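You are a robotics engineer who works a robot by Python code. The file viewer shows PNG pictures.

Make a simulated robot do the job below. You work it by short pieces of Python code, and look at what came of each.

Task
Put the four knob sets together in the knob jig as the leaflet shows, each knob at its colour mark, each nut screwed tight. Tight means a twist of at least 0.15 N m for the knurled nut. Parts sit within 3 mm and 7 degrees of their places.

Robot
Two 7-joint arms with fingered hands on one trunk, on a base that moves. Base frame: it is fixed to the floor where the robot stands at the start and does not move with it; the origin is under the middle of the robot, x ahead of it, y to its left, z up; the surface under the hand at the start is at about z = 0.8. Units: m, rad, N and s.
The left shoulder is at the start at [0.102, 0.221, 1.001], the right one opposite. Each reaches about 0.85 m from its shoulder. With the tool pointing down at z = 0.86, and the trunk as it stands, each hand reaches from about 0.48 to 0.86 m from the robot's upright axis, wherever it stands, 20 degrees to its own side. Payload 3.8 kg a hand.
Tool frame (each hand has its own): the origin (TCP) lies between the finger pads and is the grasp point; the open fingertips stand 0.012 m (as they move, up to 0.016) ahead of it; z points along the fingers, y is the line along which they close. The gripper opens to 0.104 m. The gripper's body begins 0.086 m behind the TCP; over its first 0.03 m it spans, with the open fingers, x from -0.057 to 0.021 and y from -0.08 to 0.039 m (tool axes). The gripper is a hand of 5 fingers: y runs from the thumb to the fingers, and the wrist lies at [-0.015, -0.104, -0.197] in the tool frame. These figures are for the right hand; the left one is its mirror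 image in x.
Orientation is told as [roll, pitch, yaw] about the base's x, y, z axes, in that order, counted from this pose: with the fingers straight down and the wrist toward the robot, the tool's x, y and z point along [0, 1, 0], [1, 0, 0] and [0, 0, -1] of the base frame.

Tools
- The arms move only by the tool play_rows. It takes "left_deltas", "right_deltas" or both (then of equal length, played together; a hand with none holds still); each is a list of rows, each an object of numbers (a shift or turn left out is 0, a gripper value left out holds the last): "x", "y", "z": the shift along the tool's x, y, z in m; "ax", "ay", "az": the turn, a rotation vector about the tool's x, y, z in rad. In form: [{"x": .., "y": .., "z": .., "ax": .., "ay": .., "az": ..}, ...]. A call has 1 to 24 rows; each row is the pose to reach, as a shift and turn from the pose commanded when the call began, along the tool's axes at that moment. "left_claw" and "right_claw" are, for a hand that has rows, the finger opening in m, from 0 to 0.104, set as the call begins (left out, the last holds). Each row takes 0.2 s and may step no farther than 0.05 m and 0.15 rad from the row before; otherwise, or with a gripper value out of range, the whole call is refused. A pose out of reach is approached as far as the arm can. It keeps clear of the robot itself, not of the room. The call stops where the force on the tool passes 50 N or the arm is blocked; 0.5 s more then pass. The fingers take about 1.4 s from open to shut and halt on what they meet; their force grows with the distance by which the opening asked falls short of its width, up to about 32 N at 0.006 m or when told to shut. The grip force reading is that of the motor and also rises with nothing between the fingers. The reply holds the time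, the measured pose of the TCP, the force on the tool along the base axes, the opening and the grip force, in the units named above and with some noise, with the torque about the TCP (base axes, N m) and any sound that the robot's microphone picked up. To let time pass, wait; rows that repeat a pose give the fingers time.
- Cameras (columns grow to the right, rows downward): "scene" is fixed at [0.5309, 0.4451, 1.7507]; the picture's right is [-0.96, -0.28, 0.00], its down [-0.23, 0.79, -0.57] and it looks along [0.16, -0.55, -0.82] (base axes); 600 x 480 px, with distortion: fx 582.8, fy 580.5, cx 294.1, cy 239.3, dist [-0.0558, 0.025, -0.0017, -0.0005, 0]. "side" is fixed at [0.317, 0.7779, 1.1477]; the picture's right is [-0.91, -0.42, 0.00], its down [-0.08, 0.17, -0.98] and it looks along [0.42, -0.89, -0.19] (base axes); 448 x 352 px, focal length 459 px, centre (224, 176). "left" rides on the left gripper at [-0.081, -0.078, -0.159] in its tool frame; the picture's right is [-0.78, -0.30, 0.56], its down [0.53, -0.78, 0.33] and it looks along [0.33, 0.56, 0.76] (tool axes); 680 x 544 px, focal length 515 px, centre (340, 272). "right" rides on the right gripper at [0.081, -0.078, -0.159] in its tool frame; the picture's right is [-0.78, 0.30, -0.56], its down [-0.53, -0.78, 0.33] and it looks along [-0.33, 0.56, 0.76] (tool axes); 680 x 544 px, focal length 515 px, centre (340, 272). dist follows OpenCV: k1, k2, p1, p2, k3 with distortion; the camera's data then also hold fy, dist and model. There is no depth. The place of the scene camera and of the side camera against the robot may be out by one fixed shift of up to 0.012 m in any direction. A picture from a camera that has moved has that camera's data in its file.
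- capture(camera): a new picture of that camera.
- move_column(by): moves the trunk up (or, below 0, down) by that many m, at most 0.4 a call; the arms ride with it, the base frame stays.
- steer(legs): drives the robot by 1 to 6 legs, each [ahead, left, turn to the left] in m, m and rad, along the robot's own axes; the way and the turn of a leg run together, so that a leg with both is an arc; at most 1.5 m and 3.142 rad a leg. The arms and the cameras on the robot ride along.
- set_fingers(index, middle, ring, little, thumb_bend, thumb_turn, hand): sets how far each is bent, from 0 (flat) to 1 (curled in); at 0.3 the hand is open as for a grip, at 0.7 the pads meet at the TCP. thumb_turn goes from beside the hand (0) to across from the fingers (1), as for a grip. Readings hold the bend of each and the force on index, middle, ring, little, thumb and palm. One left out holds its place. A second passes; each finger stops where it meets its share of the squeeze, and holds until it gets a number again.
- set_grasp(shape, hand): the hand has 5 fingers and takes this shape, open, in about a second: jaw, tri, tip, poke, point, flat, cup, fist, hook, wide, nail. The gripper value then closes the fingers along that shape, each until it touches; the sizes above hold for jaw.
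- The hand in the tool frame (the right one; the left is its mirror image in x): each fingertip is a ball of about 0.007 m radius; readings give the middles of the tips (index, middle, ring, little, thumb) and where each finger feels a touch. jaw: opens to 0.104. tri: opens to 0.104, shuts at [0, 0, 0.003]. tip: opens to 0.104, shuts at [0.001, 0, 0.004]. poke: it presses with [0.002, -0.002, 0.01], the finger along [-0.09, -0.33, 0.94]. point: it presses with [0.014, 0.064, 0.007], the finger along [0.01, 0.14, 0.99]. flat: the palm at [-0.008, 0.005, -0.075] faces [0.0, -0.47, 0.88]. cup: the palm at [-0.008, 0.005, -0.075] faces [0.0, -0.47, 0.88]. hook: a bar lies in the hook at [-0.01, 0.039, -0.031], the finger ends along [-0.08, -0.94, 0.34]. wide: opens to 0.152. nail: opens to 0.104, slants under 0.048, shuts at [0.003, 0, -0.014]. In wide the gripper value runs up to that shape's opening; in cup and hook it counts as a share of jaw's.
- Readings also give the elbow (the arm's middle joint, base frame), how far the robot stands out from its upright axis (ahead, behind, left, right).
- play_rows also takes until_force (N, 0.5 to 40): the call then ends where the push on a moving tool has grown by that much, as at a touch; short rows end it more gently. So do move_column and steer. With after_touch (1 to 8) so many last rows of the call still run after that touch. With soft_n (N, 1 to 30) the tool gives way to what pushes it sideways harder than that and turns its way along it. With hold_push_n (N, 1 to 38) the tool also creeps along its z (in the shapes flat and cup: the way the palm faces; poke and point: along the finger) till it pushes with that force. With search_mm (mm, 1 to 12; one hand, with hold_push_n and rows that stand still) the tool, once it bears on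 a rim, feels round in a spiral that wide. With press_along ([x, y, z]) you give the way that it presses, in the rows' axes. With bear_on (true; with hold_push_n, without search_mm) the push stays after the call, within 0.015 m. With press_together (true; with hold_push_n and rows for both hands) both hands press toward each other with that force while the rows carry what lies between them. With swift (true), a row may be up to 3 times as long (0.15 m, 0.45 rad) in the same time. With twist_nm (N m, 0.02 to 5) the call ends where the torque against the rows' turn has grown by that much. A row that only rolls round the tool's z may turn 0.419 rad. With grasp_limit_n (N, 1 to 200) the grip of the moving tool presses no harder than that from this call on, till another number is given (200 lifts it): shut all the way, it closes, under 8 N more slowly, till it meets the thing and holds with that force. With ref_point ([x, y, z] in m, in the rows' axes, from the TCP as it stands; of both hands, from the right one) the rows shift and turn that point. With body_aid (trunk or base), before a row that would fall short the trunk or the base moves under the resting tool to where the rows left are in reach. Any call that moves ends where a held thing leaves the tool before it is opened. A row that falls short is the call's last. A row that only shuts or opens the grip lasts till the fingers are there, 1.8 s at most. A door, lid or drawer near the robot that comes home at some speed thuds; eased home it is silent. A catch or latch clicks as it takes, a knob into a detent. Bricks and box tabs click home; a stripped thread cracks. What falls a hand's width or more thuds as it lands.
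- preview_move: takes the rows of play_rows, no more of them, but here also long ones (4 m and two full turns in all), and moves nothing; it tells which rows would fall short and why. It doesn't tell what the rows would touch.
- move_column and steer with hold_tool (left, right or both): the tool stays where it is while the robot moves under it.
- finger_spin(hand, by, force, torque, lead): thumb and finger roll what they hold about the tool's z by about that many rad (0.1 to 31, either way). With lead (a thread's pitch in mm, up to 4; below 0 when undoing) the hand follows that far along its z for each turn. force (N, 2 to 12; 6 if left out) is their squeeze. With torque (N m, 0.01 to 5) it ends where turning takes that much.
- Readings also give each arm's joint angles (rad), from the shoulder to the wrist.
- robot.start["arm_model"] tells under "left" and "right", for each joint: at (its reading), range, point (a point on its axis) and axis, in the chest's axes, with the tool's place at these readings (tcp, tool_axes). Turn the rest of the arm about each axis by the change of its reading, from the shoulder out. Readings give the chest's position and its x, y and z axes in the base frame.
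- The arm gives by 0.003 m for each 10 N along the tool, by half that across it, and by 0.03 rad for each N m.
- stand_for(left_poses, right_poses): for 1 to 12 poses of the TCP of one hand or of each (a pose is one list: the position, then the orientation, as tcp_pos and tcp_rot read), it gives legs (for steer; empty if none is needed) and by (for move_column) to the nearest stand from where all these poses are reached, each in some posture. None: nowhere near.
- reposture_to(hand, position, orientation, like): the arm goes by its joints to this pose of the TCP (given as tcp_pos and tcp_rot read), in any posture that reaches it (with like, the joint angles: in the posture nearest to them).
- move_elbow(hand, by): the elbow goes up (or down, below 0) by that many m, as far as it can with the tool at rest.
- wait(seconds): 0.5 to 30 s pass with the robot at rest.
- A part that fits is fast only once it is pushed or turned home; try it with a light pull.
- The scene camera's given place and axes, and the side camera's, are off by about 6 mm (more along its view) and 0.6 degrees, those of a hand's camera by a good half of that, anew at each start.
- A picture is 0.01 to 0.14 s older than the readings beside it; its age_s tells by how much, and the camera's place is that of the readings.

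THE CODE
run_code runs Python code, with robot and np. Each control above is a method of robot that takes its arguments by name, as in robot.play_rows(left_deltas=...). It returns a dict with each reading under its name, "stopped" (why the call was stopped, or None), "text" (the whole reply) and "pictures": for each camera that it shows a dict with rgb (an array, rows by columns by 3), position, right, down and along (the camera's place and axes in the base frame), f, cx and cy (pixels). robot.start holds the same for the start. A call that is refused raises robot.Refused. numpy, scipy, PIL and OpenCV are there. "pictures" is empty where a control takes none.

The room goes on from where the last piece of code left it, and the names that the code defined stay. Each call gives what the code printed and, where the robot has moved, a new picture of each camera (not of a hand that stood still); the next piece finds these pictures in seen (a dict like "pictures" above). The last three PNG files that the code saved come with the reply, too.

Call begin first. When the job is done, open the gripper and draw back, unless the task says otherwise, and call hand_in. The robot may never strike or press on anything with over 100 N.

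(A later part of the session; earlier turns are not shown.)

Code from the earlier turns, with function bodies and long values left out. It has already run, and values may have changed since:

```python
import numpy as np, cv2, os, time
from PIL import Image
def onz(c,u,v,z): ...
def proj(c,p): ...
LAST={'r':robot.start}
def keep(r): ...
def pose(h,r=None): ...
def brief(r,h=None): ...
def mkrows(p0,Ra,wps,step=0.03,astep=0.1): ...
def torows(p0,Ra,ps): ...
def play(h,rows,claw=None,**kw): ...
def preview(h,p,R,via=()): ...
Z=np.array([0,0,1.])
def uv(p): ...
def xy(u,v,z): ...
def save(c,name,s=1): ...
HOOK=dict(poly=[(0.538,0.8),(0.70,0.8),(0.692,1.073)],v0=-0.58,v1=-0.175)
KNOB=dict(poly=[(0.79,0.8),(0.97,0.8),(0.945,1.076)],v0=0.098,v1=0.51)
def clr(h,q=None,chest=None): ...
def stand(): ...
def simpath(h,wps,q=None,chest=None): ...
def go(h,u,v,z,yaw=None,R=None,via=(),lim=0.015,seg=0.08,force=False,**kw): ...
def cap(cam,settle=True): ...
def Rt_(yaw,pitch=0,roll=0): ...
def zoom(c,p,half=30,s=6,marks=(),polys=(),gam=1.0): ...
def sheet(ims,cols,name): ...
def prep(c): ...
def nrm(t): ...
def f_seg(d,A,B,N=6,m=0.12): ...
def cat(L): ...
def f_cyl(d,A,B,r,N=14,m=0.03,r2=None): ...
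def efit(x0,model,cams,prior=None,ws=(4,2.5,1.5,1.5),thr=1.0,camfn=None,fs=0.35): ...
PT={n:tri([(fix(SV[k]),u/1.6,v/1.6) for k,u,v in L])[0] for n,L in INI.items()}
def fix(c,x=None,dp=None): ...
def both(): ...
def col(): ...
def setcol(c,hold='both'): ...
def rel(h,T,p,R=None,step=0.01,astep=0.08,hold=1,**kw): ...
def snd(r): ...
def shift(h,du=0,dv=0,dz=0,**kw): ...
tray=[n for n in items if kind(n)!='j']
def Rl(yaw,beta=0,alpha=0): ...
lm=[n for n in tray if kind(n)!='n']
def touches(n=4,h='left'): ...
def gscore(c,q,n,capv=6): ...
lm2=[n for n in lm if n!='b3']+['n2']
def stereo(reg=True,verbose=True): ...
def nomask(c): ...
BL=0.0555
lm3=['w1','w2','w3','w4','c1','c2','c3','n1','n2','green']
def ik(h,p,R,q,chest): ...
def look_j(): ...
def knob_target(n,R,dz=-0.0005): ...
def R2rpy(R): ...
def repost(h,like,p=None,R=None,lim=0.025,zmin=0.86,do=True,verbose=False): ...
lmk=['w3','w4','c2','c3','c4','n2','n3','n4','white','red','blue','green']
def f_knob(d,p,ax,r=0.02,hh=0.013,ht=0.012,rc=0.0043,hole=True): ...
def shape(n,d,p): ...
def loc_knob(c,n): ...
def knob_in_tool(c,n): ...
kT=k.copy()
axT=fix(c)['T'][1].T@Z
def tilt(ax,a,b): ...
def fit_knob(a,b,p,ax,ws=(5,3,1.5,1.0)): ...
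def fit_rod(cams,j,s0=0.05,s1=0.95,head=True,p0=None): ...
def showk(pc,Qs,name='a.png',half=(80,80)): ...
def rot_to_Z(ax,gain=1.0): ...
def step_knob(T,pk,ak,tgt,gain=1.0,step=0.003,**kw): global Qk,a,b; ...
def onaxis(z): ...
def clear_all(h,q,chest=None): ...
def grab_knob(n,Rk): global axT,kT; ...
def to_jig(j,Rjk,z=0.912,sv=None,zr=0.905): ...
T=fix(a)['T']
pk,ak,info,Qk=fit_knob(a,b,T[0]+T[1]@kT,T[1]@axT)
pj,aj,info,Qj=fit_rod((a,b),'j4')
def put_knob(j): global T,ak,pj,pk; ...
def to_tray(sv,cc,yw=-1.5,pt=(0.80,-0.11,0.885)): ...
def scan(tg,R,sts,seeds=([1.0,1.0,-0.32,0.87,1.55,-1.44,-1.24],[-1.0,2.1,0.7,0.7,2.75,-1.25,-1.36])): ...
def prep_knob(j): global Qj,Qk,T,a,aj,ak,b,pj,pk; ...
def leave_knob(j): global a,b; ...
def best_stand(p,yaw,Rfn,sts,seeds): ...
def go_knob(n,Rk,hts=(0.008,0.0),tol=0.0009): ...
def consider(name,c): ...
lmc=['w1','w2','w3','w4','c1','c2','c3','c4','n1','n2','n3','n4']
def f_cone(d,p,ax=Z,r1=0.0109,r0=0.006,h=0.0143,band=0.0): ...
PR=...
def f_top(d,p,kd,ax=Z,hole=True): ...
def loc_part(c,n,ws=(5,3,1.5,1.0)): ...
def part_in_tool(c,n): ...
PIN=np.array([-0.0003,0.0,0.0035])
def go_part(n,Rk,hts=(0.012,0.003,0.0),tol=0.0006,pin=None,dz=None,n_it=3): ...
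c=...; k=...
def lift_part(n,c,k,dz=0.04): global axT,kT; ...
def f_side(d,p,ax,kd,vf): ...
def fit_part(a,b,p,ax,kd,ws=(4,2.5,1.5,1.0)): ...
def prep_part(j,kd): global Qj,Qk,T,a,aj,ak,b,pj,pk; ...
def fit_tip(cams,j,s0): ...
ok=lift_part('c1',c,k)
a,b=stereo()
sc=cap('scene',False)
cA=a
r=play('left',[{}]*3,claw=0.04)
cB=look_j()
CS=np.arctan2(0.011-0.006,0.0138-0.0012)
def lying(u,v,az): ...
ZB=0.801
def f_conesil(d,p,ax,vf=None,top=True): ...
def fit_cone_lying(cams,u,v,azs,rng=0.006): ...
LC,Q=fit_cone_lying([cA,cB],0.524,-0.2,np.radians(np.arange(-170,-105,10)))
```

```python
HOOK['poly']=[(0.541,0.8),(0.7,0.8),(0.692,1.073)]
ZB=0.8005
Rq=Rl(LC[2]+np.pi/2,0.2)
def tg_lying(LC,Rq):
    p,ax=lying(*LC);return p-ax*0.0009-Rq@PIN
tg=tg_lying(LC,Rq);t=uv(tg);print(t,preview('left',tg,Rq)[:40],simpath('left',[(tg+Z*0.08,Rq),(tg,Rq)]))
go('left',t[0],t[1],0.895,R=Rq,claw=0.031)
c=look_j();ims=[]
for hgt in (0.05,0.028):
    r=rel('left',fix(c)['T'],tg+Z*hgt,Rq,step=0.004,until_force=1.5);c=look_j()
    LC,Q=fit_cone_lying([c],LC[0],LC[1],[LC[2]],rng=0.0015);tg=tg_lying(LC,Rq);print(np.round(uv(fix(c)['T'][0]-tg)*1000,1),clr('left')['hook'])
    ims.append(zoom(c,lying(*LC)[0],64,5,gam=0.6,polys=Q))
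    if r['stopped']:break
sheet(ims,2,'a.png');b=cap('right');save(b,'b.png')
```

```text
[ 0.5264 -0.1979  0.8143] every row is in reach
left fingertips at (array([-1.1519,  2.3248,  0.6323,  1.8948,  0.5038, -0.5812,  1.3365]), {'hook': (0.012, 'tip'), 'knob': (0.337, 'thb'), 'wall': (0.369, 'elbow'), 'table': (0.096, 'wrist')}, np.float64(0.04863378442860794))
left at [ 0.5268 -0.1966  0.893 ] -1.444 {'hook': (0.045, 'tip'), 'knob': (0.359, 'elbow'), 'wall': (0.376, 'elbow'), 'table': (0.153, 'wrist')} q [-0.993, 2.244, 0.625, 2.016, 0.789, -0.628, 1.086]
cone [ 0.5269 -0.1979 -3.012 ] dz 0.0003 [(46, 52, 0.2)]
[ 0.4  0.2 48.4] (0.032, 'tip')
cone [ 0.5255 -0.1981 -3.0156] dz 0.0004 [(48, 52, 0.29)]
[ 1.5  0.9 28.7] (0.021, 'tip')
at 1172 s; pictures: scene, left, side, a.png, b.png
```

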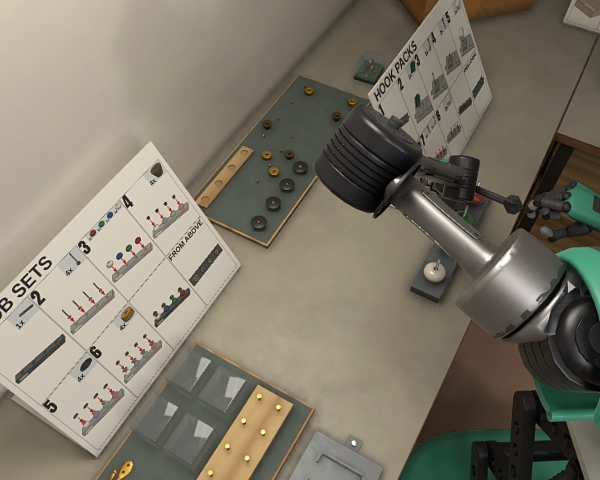

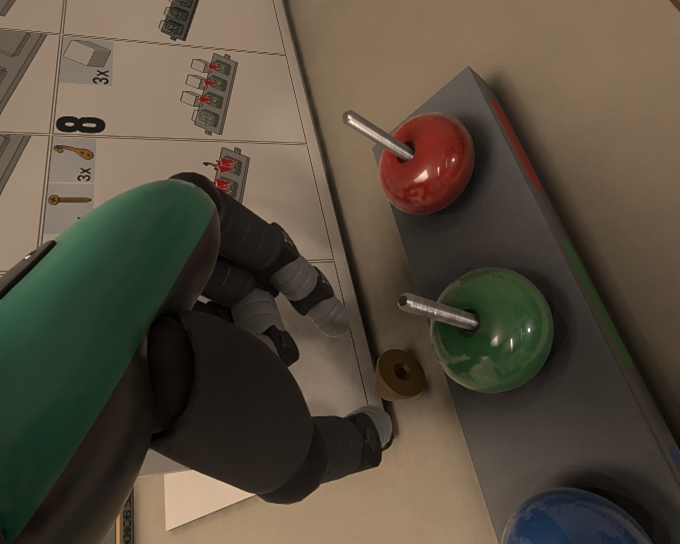

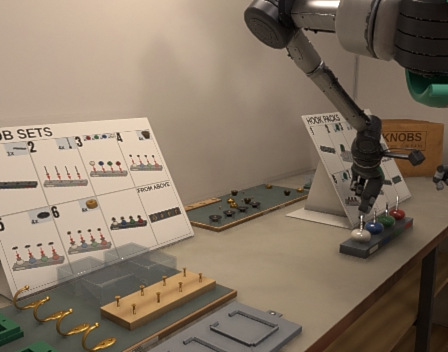

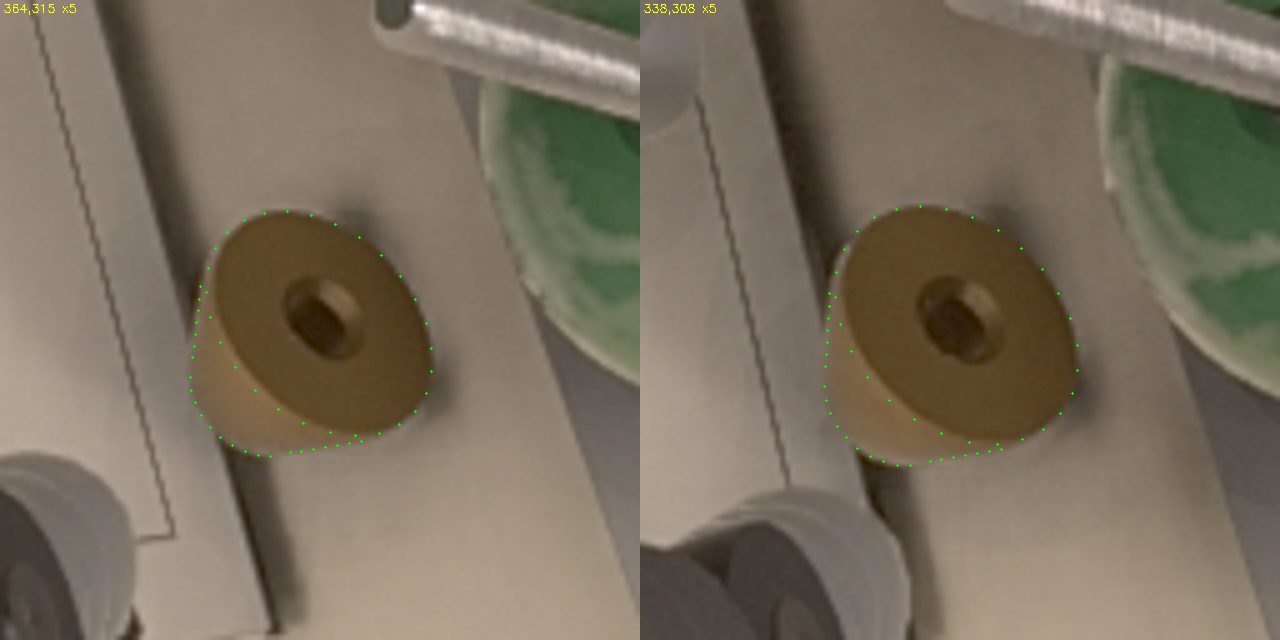

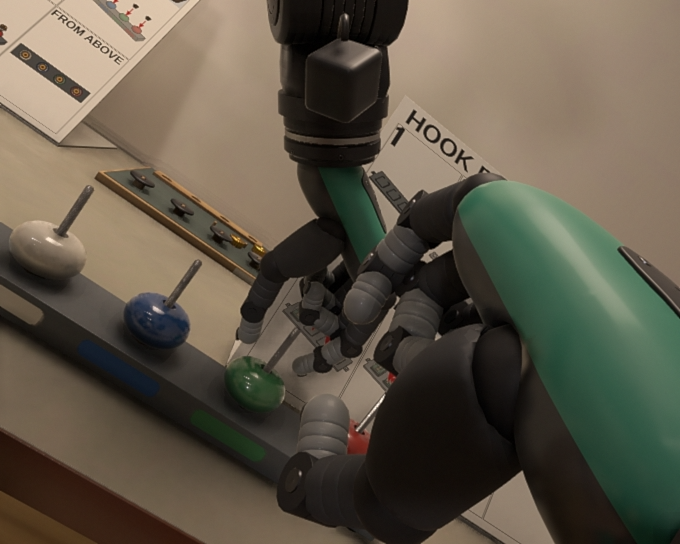

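```python
go('right',0.31,-0.22,0.91,R=Rt_(0.15,-0.8))
setcol(0.13);print(LAST['r']['left_joint angles'])
c=look_j();ims=[];ok=True
for hgt in (0.014,0.005,0.0,0.0,0.0):
    e=Rq.T@(fix(c)['T'][0]-tg)
    if hgt==0 and abs(e[0])<0.0006 and abs(e[2])<0.001 and abs(e[1])<0.0012:break
    r=rel('left',fix(c)['T'],tg+Z*hgt,Rq,step=0.002,until_force=1.2);c=look_j()
    LC,Q=fit_cone_lying([c],LC[0],LC[1],[LC[2]],rng=0.0015);tg=tg_lying(LC,Rq);print(np.round(Rq.T@(fix(c)['T'][0]-tg)*1000,1),clr('left')['hook'],r['left_force'])
    if r['stopped']:ok=False;break
touches(2);print(LAST['r']['left_finger forces'])
Image.fromarray(zoom(c,lying(*LC)[0],70,5,gam=0.6,polys=Q)).save('a.png')
```

```text
right at [ 0.3074 -0.2205  0.9135] 0.151 {'hook': (0.245, 'tip'), 'knob': (0.572, 'tip'), 'wall': (0.685, 'tip'), 'table': (0.256, 'wrist')} q [0.19, 0.672, -0.6, 1.988, 1.775, -0.501, -1.173]
col 0.13 None
[-0.848, 2.288, 0.508, 2.068, 0.731, -0.602, 1.215]
cone [ 0.5254 -0.1982 -2.9897] dz 0.0003 [(51, 52, 0.27)]
[  1.9   0.7 -13.4] (0.014, 'tip') [-0.5, 0.1, 0.1]
cone [ 0.525  -0.1969 -3.0036] dz 0.0011 [(48, 52, 0.27)]
[ 2.6 -0.3 -5.7] (0.009, 'tip') [0.4, 0.0, 0.1]
cone [ 0.5247 -0.198  -3.0081] dz 0.0014 [(49, 52, 0.3)]
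[0.4 0.  0.4] (0.006, 'tip') [0.2, 0.1, -0.2]
  touch [[nan, nan, nan], [nan, nan, nan]] ff 0.0 0.0 w 0.0308 tips [[0.0, 22.8, 3.3], [-0.9, -23.7, 2.9]] F [-0.05  0.3   0.18] z 0.8146
[0.0, 0.0, 0.0, 0.1, 0.0, 0.0]
at 1182 s; pictures: scene, right, left, side, a.png
```

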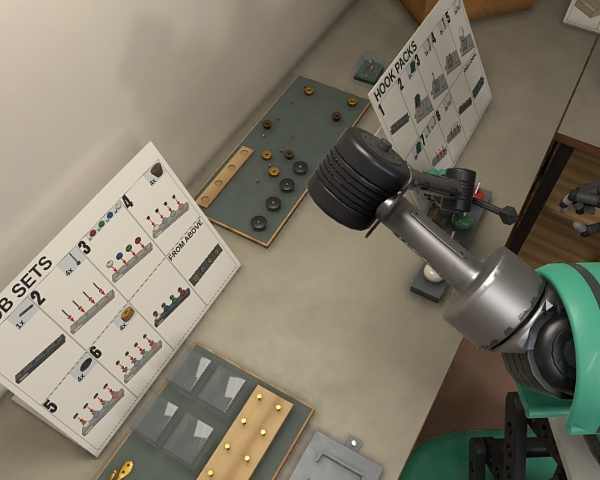

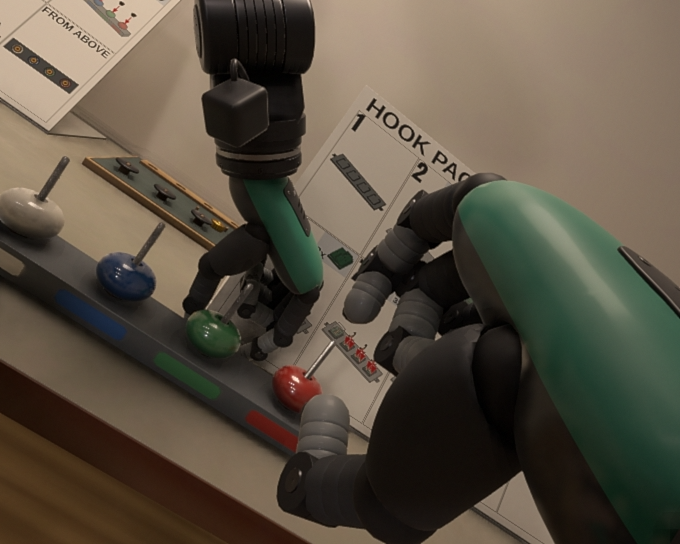

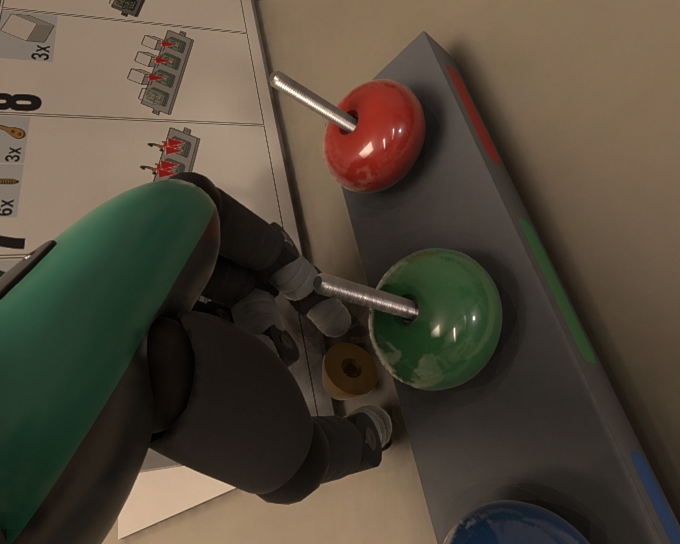

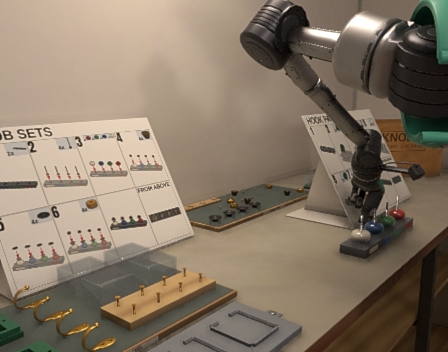

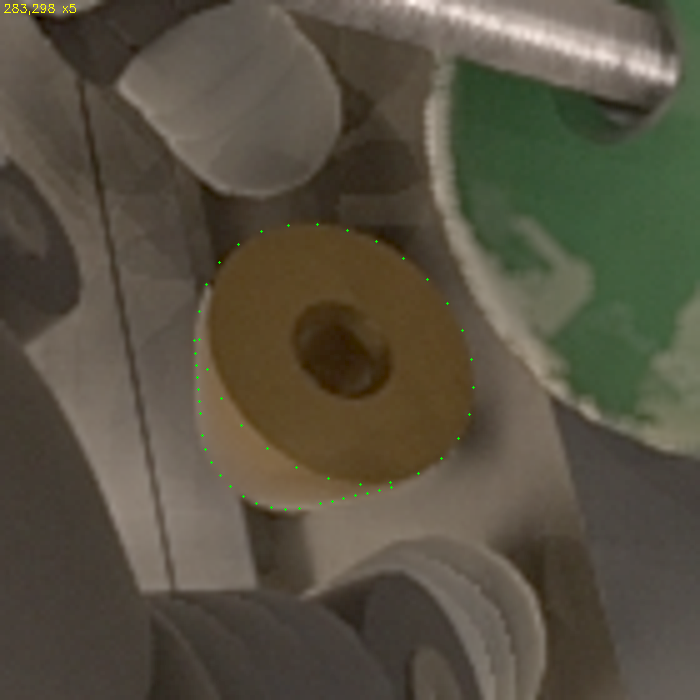

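```python
r=play('left',[{}]*5,claw=0.0,grasp_limit_n=3.2);brief(r,'left');m,F=touches(3)
c=look_j();z=[zoom(c,(351,368),70,4,gam=0.6,polys=Q)]
if not np.isnan(m).any():
    r=shift('left',du=-0.002,dz=0.004,step=0.001,until_force=1.5);m,F=touches(3)
    c=look_j();z.append(zoom(c,(351,368),70,4,gam=0.6,polys=Q))
sheet(z,2,'a.png')
```

```text
left t 1184.1 p [0.4612, -0.3205, 0.8146] rot [0.198, 0.002, -1.683] F [-0.2, -0.6, -0.8] M [0.03, 0.05, 0.02] w 0.0171 gf 2.4 stop None
  touch [[-0.2, 13.0, 4.2], [0.0, -9.0, 3.7]] ff 3.2 3.2 w 0.0171 tips [[-0.5, 17.3, 3.5], [0.5, -16.1, 3.7]] F [-0.07 -0.17  0.26] z 0.8146
  touch [[0.1, 11.6, 4.2], [0.1, -9.9, 3.9]] ff 3.2 3.2 w 0.0171 tips [[-0.5, 17.3, 3.5], [0.5, -16.1, 3.7]] F [-0.17  0.11 -0.28] z 0.8164
at 1190 s; pictures: scene, left, side, a.png
```

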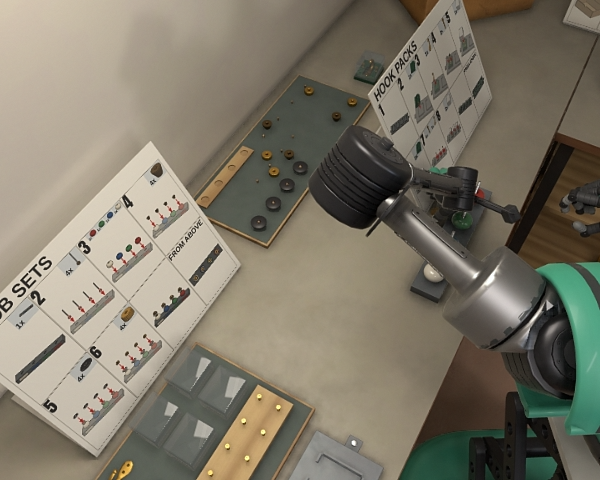

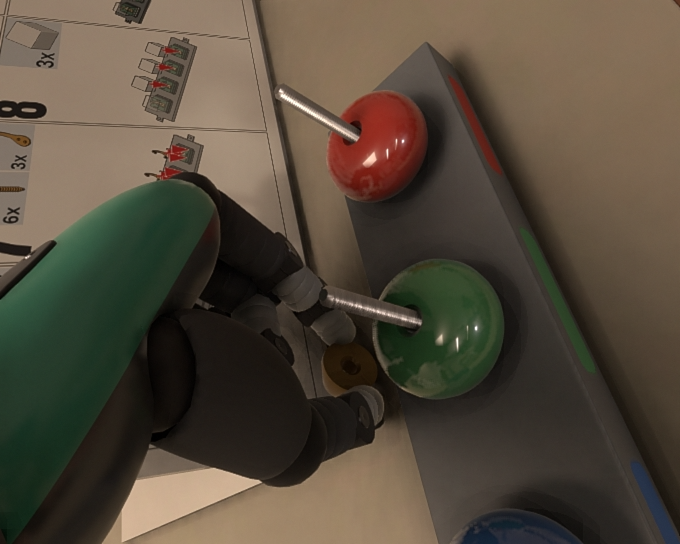

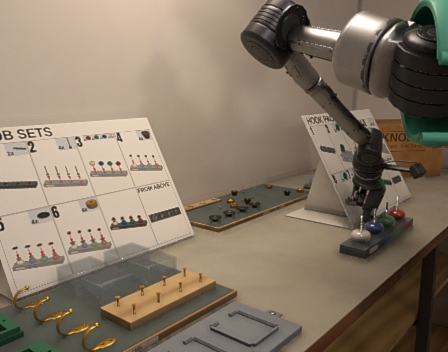

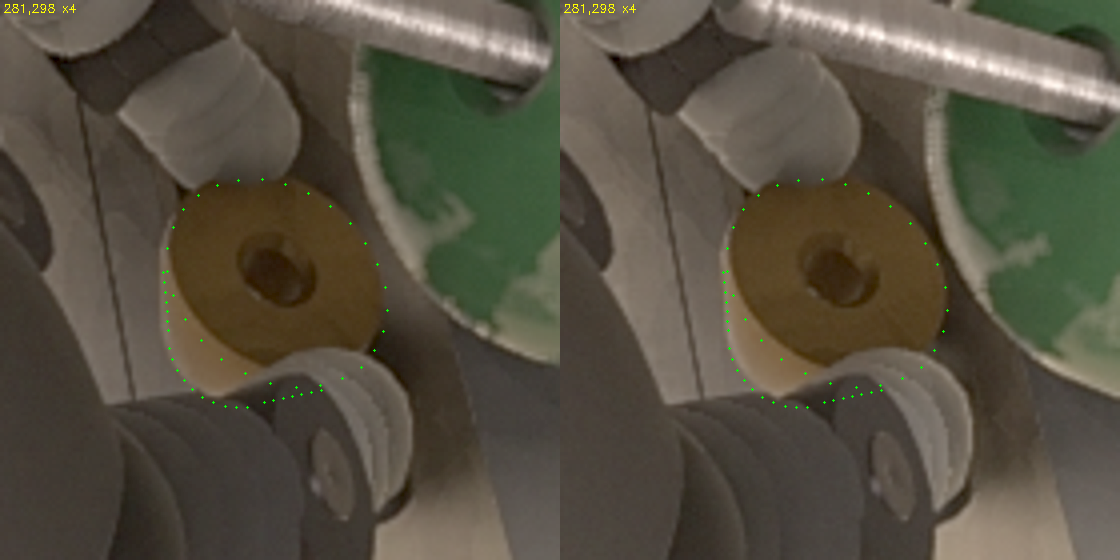

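```python
def slow(h,wps,step=0.004,astep=0.03,**kw):
    """smooth slow move through table-frame waypoints [(p,R)]"""
    T=pose(h);ps=mkrows(T[0],T[1],wps,step,astep)
    while ps:
        T=pose(h);r=play(h,torows(T[0],T[1],ps[:24]),**kw);ps=ps[24:];snd(r)
        if r['stopped']:print('STOP',r['stopped']);return False
    return True
kq=None
ok=slow('left',[(xy(0.526,-0.17,0.819),Rq),(xy(0.53,-0.125,0.819),Rl(-1.44,0.12))],step=0.003,until_force=2)
touches(2);c=cap('left');z=[zoom(c,(351,368),70,4,gam=0.6,polys=Q)]
if ok:
    ok=slow('left',[(xy(0.57,-0.075,0.819),Rl(-1.3,0.0)),(xy(0.60,-0.04,0.819),Rl(-1.0,0.0))],step=0.004)
    touches(2);c=cap('left');z.append(zoom(c,(351,368),70,4,gam=0.6,polys=Q))
sheet(z,2,'a.png');print(LAST['r']['left_joint angles'],clr('left'))
```

```text
touch [[-0.2, 11.9, 4.0], [0.3, -10.2, 3.6]] ff 3.2 3.1 w 0.0171 tips [[-0.5, 17.3, 3.5], [0.5, -16.1, 3.7]] F [ 0.01 -0.11 -0.27] z 0.818
  touch [[-0.3, 12.2, 4.4], [0.0, -10.0, 3.9]] ff 3.2 3.1 w 0.0171 tips [[-0.5, 17.3, 3.5], [0.5, -16.1, 3.7]] F [ 0.1   0.03 -0.32] z 0.8183
[0.042, 1.854, -0.529, 2.232, 0.583, -0.538, 1.325] {'hook': (0.098, 'idx'), 'knob': (0.189, 'lit'), 'wall': (0.348, 'lit'), 'table': (0.107, 'wrist')}
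at 1205 s; pictures: scene, left, side, a.png
```

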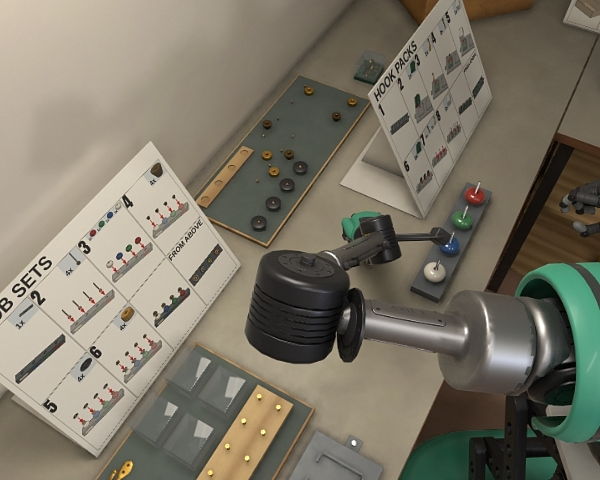

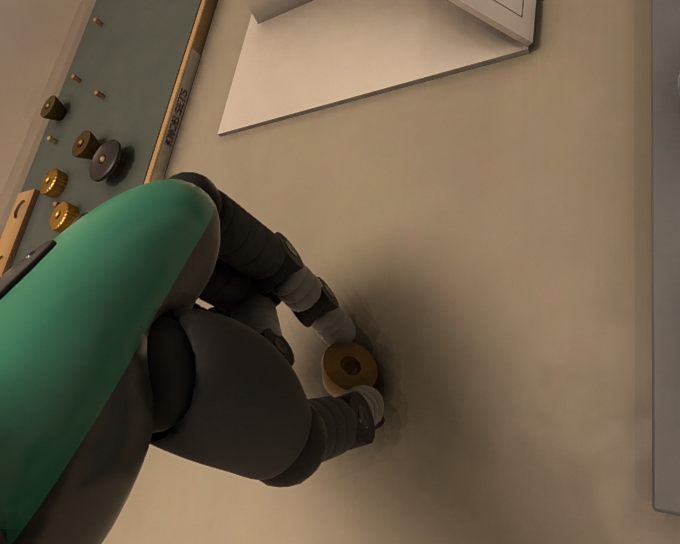

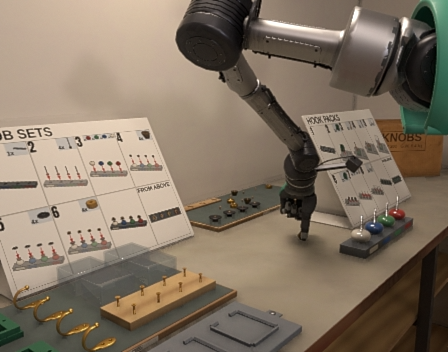

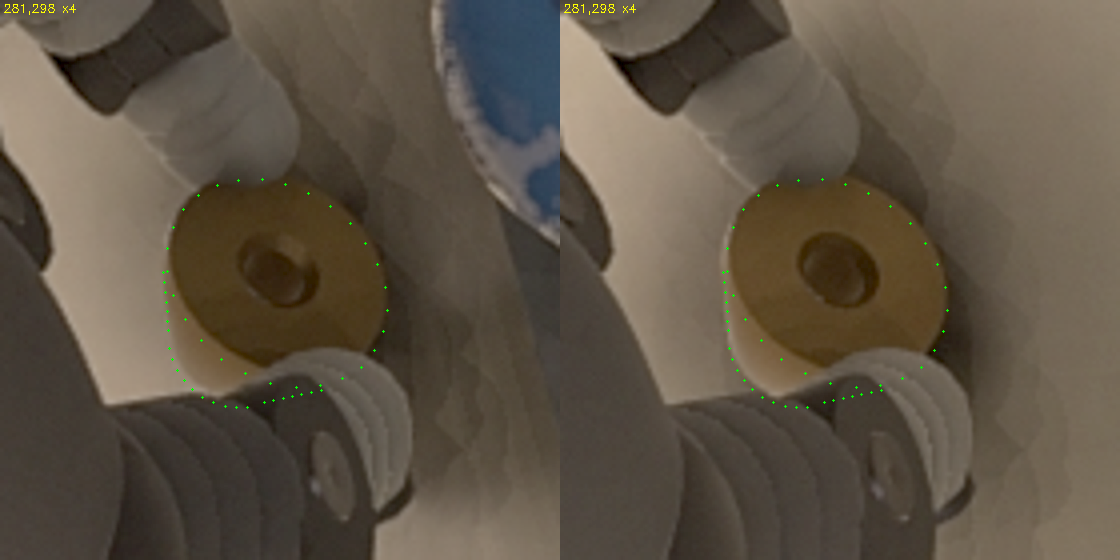

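```python
import time
a,b=both();s=cap('scene',False)
save(a,'a.png');save(b,'b.png');save(s,'c.png',1.5)
brief(LAST['r']);touches(1)
print(uv(pose('left')[0]),stand(),col())
```

```text
left t 1206.0 p [0.5722, -0.183, 0.8183] rot [0.002, 0.002, -1.245] F [-0.6, -0.2, -0.5] M [0.0, -0.03, 0.02] w 0.0171 gf 3.1 stop None
right t 1206.0 p [0.2456, -0.2886, 0.9116] rot [0.001, -0.802, -0.095] F [-0.7, 0.0, -0.2] M [0.04, 0.04, 0.02] w 0.0296 gf 0.1 stop None
  touch [[0.2, 11.3, 3.6], [0.6, -9.1, 4.1]] ff 3.2 3.1 w 0.0171 tips [[-0.5, 17.3, 3.5], [0.5, -16.1, 3.7]] F [ 0.05 -0.27  0.04] z 0.8183
[ 0.5995 -0.0381  0.8183] [ 0.0812  0.1243 -1.0289] 0.13
at 1206 s; pictures: scene, side, a.png, b.png, c.png
```

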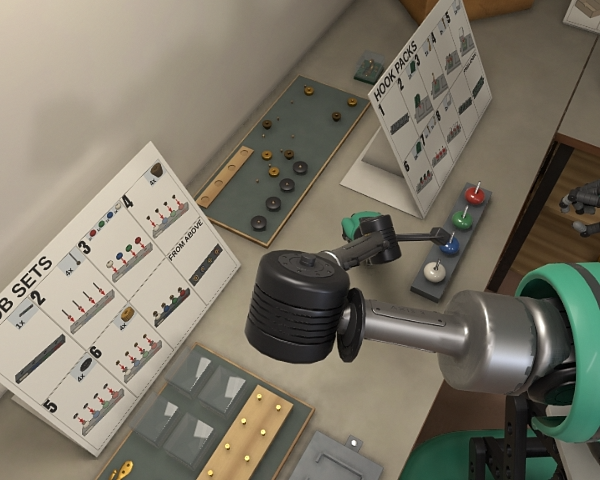

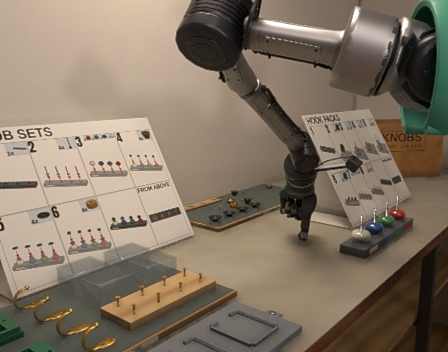

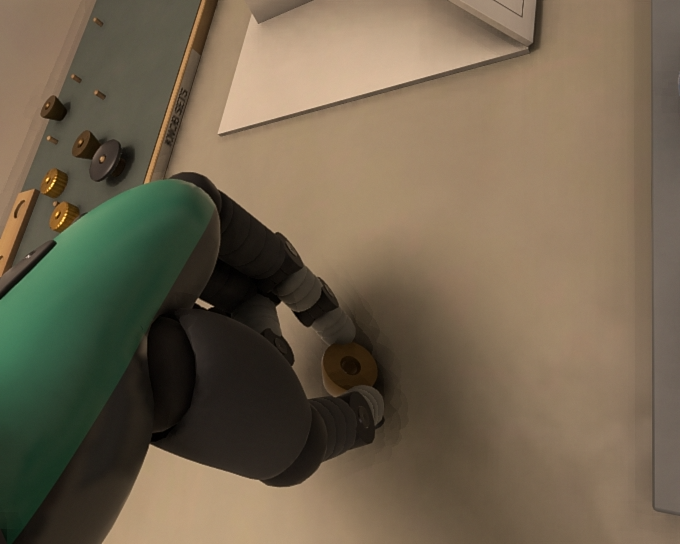

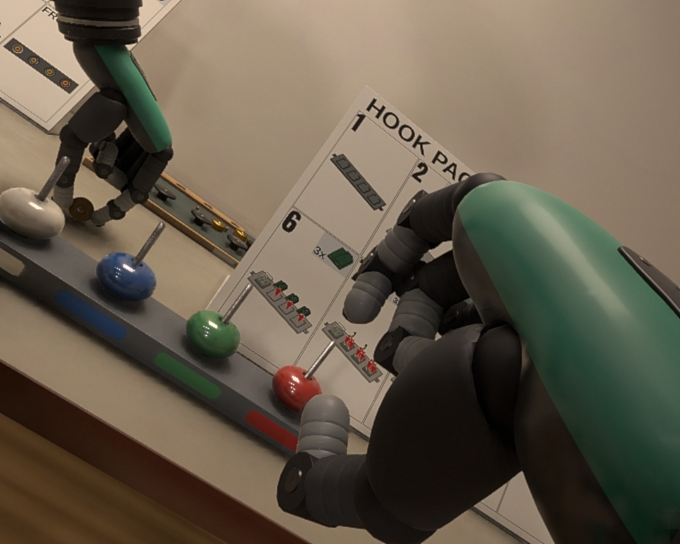

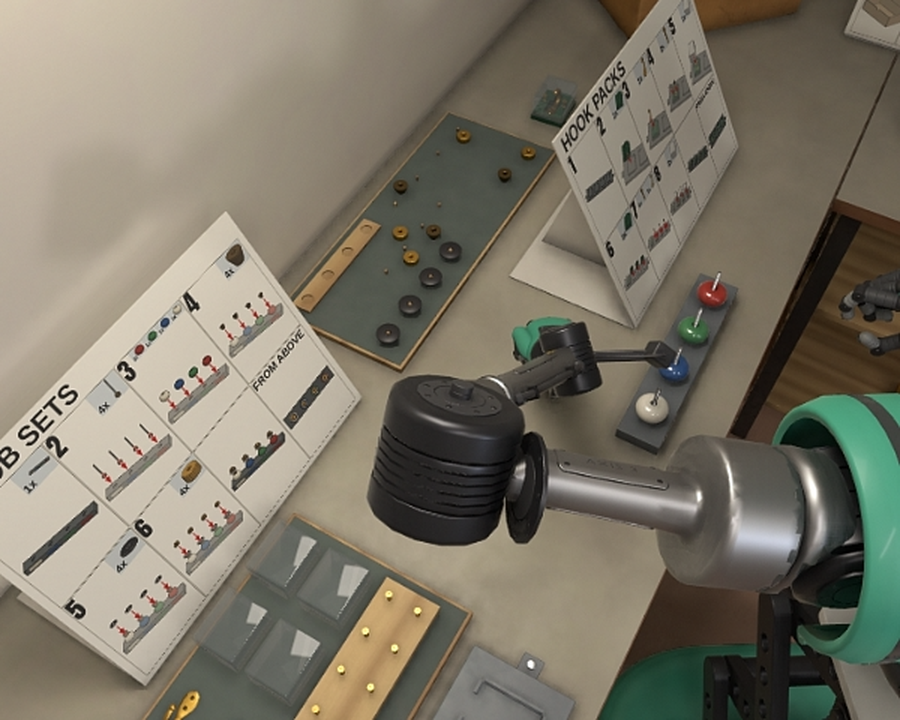

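```python
print(LAST['r']['text'])
sheet([zoom(b,pose('left')[0]+Z*0.03,half=110,s=4,gam=0.6),zoom(a,pose('left')[0],half=110,s=4,gam=0.6)],2,'a.png')
```

```text
time_s: 1206.5
left_tcp_pos: [0.5722, -0.183, 0.8183]
left_tcp_rot: [0.002, 0.002, -1.245]
left_force: [-0.6, 0.7, 0.1]
left_mean force: [0.05, -0.27, 0.04]
left_moment: [0.01, 0.0, -0.03]
left_width: 0.0171
left_finger_force: 2.8
left_shape: tip
left_bend: [0.61, 0.96, 0.98, 1.0, 0.64, 1.0]
left_finger forces: [3.2, 0.0, 0.0, 0.0, 3.1, 0.0]
left_fingertips: [[-0.0005, 0.0173, 0.0035], [0.0079, -0.0044, -0.0522], [0.0253, -0.0059, -0.06], [0.0354, -0.0064, -0.0655], [0.0005, -0.0161, 0.0037]]
left_touch: [[0.0002, 0.0113, 0.0036], -, -, -, [0.0006, -0.0091, 0.0041]]
left_joint angles: [0.042, 1.854, -0.529, 2.232, 0.583, -0.538, 1.325]
left_elbow: [0.6146, 0.1736, 1.2214]
right_tcp_pos: [0.2456, -0.2886, 0.9116]
right_tcp_rot: [0.001, -0.802, -0.095]
right_force: [-0.5, 0.4, -0.5]
right_mean force: [-0.22, 0.1, -0.07]
right_moment: [-0.03, 0.01, 0.04]
right_width: 0.0296
right_finger_force: 0.0
right_shape: nail
right_bend: [0.7, 0.93, 0.95, 0.96, 0.5, 1.0]
right_finger forces: [0.1, 0.1, 0.0, 0.0, 0.0, 0.0]
right_fingertips: [[0.002, 0.0222, -0.0127], [-0.0073, -0.0046, -0.0463], [-0.0257, -0.0066, -0.0558], [-0.0364, -0.0085, -0.0616], [0.002, -0.0227, -0.0153]]
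right_joint angles: [0.295, 0.782, -0.616, 2.155, 1.625, -0.447, -0.883]
right_elbow: [-0.2547, -0.1284, 0.9431]
trunk travel left (down, up): [-0.23, 0.226]
robot x, y, heading: [0.109, 0.1008, -1.275]
stands out: [0.456, 0.333, 0.579, 0.492]
chest position: [0.1104, 0.0901, 1.1591]
chest axes: [[0.2916, -0.9474, -0.132], [0.9557, 0.2942, -0.0001], [0.0389, -0.1262, 0.9912]]
at 1206 s; pictures: a.png
```

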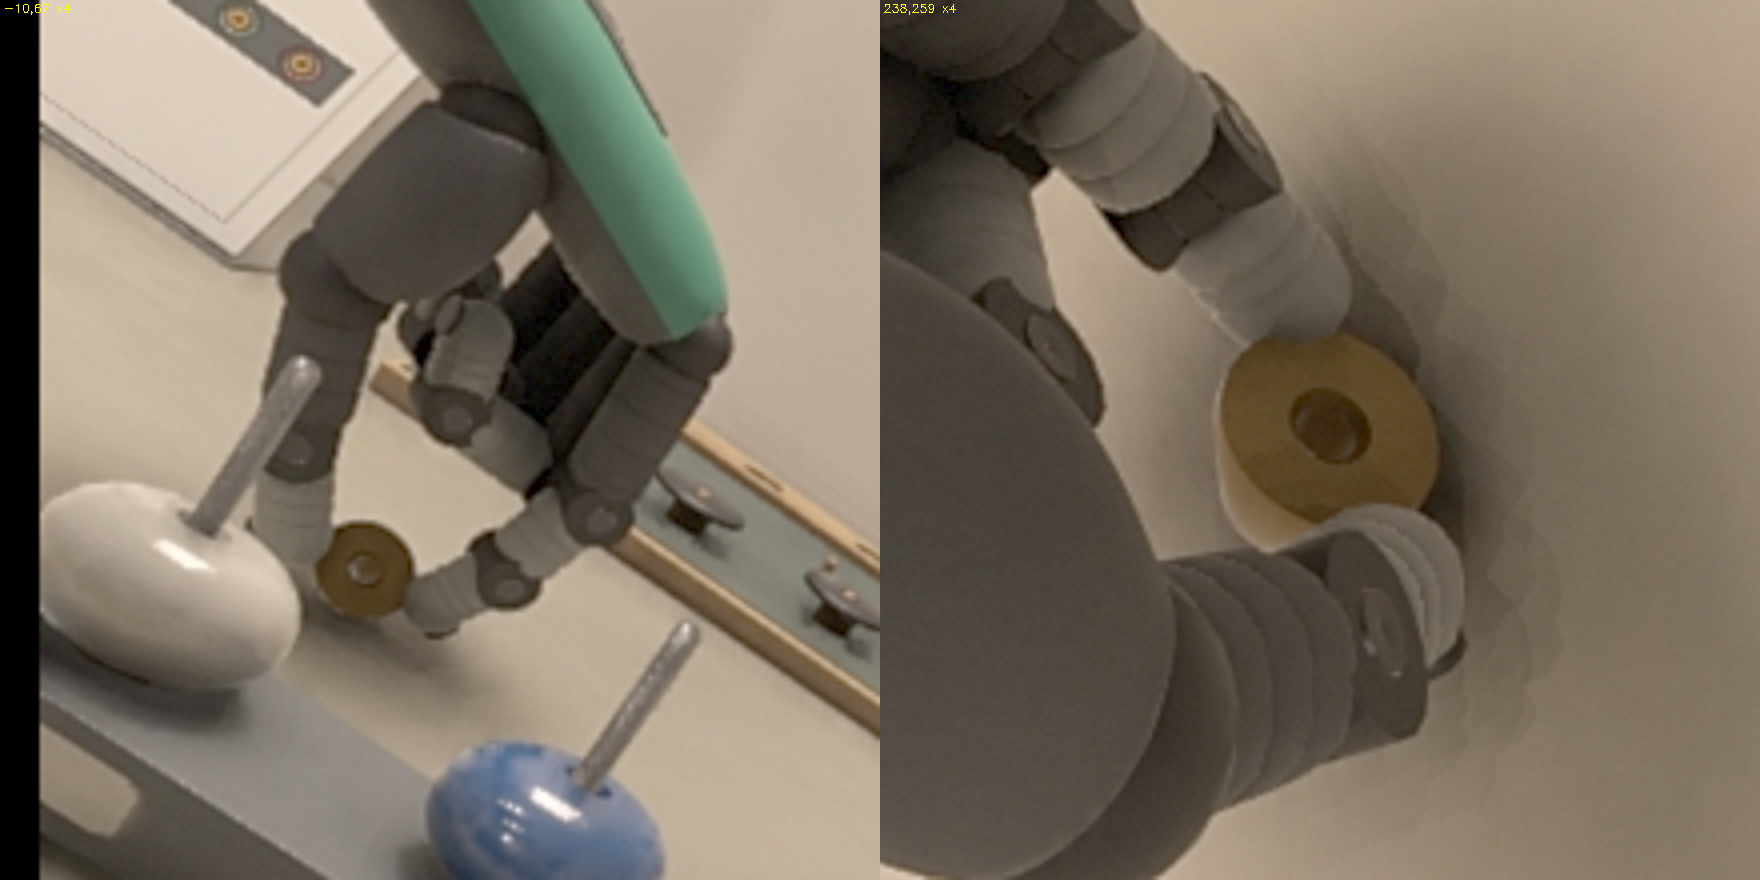

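```python
print(KNOB,HOOK)
T=pose('left');pp=T[0]+T[1]@np.array([0,0,0.0035])
for yw in (-1.0,-0.8,-0.6,-0.4):
  for be in (-0.7,):
    Rn=Rl(yw,be);pn=np.r_[pp[:2],0.818]-Rn@np.array([0,0,0.0035])
    q,w,e=simpath('left',[(pn,Rn)]);print(yw,be,np.round(q,2),w,round(e,4),preview('left',pn,Rn)[:90],'cone axis',np.round(uv(Rn@np.array([-0.84,0,-0.55])),2))
```

```text
{'poly': [(0.79, 0.8), (0.97, 0.8), (0.945, 1.076)], 'v0': 0.098, 'v1': 0.51} {'poly': [(0.541, 0.8), (0.7, 0.8), (0.692, 1.073)], 'v0': -0.605, 'v1': -0.175}
-1.0 -0.7 [-0.31  1.98 -0.51  1.86  0.78  0.5   1.56] {'hook': (0.101, 'idx'), 'knob': (0.131, 'palm'), 'wall': (0.29, 'wrist'), 'table': (0.058, 'wrist')} 0.0 every row is in reach
left fingertips at the last pose, as now bent (base frame): [[0.578, cone axis [-0.24 -0.16  0.96]
-0.8 -0.7 [ 0.41  1.81 -1.08  1.99  0.66  0.21  1.64] {'hook': (0.102, 'idx'), 'knob': (0.139, 'palm'), 'wall': (0.317, 'palm'), 'table': (0.057, 'wrist')} 0.0 every row is in reach
left fingertips at the last pose, as now bent (base frame): [[0.581, cone axis [-0.21 -0.2   0.96]
-0.6 -0.7 [ 1.27  1.83 -1.84  2.11 -0.11 -0.07  2.38] {'hook': (0.102, 'idx'), 'knob': (0.143, 'lit'), 'wall': (0.328, 'palm'), 'table': (0.051, 'wrist')} 0.0 every row is in reach
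left fingertips at the last pose, as now bent (base frame): [[0.584, cone axis [-0.16 -0.24  0.96]
-0.4 -0.7 [ 0.9   1.82 -1.56  2.21 -0.4  -0.35  2.84] {'hook': (0.102, 'idx'), 'knob': (0.149, 'lit'), 'wall': (0.34, 'palm'), 'table': (0.052, 'wrist')} 0.0 every row is in reach
left fingertips at the last pose, as now bent (base frame): [[0.587, cone axis [-0.11 -0.27  0.96]
at 1206 s; pictures: scene, side
```

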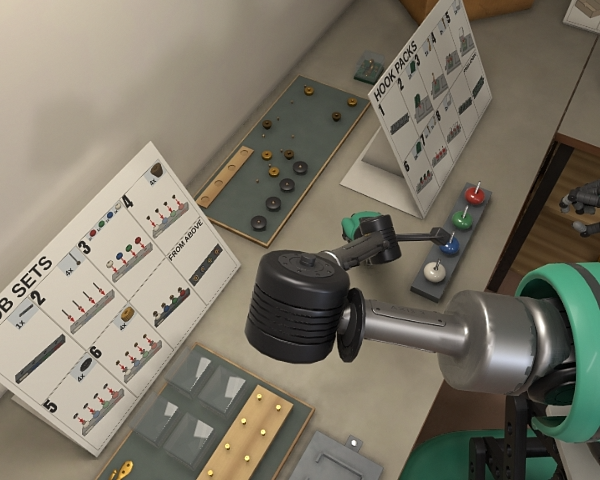

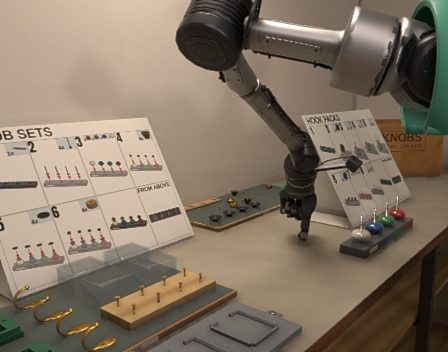

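```python
PV=np.array([0,0,0.0035])
def pinch_to(xyz,Rn):return (np.asarray(xyz)-Rn@PV,Rn)
ok=slow('left',[pinch_to(np.r_[pp[:2],0.821],Rl(-1.0,-0.1)),pinch_to(np.r_[pp[:2],0.821],Rl(-1.0,-0.7))],step=0.002,astep=0.025,until_force=3)
touches(1);print(LAST['r']['left_joint angles'],ok)
a,b=both();sd_=cap('side',False)
sheet([zoom(b,pose('left')[0]+Z*0.02,half=110,s=4,gam=0.6),zoom(a,pose('left')[0],half=110,s=4,gam=0.6)],2,'a.png')
```

```text
touch [[0.0, 12.0, 3.4], [-0.2, -10.4, 4.6]] ff 3.2 3.2 w 0.0171 tips [[-0.5, 17.3, 3.5], [0.5, -16.1, 3.7]] F [ 0.49  0.26 -0.21] z 0.8255
[-0.293, 1.993, -0.522, 1.868, 0.787, 0.494, 1.566] True
at 1214 s; pictures: scene, left, side, a.png
```

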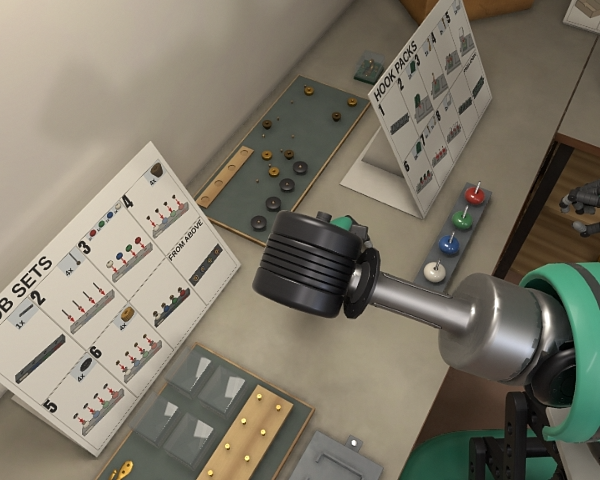

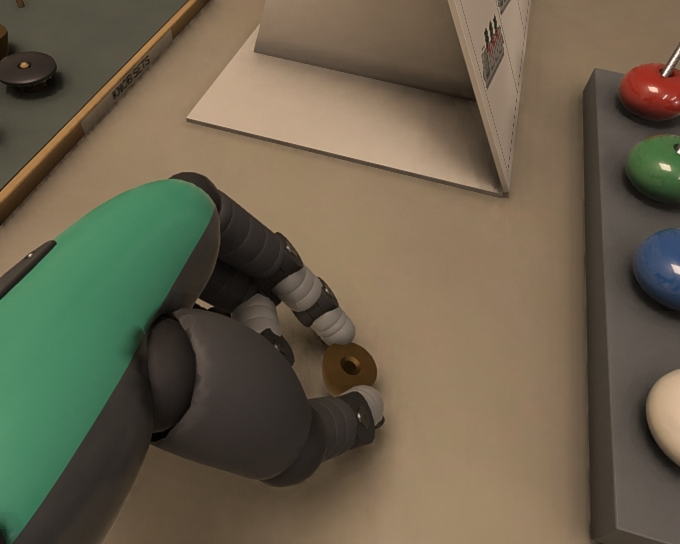

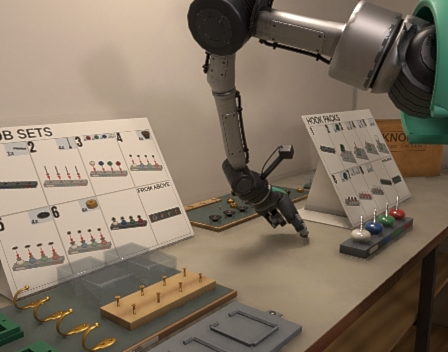

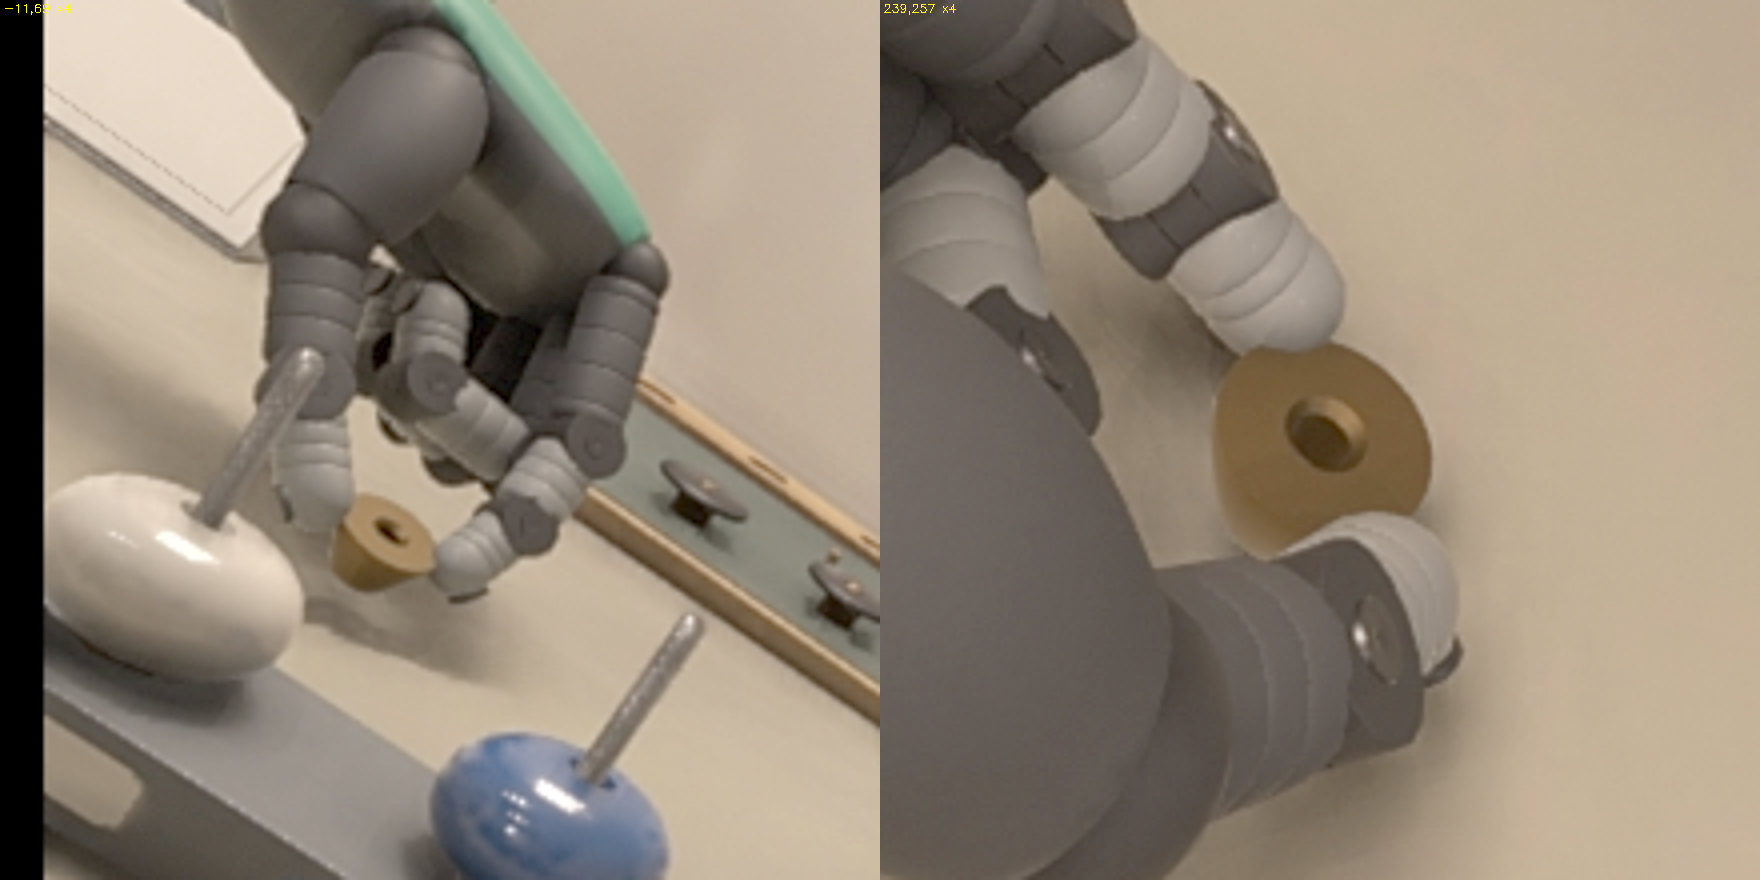

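```python
r=shift('left',dz=-0.006,step=0.001,until_force=1.2);brief(r,'left');touches(2)
a,b=both()
T=fix(a)['T'];pk=T[0]+T[1]@np.array([-0.0005,0.001,0.0032]);ak=T[1]@np.array([-0.84,0,-0.55]);ak/=np.linalg.norm(ak)
pk,ak,info,Qk=fit_part(a,b,pk,ak,'c');print(uv(pk),uv(ak),info)
sheet([zoom(b,pk+Z*0.01,half=70,s=6,gam=0.6,polys=[Qk[1]]),zoom(a,pk,half=70,s=6,gam=0.6,polys=[Qk[0]])],2,'a.png')
```

```text
left t 1215.6 p [0.5744, -0.1826, 0.8186] rot [-0.692, 0.004, -1.245] F [-0.1, -0.2, -0.2] M [0.01, -0.02, -0.01] w 0.0171 gf 3.1 stop None
  touch [[-0.1, 12.2, 4.1], [0.2, -10.1, 3.7]] ff 3.3 3.0 w 0.0171 tips [[-0.5, 17.3, 3.5], [0.5, -16.1, 3.7]] F [-0.04  0.16 -0.24] z 0.8187
[ 0.6006 -0.0394  0.8162] [-0.2493 -0.168   0.9537] [(50, 60, 0.26), (41, 46, 0.25)]
at 1217 s; pictures: scene, left, side, a.png
```

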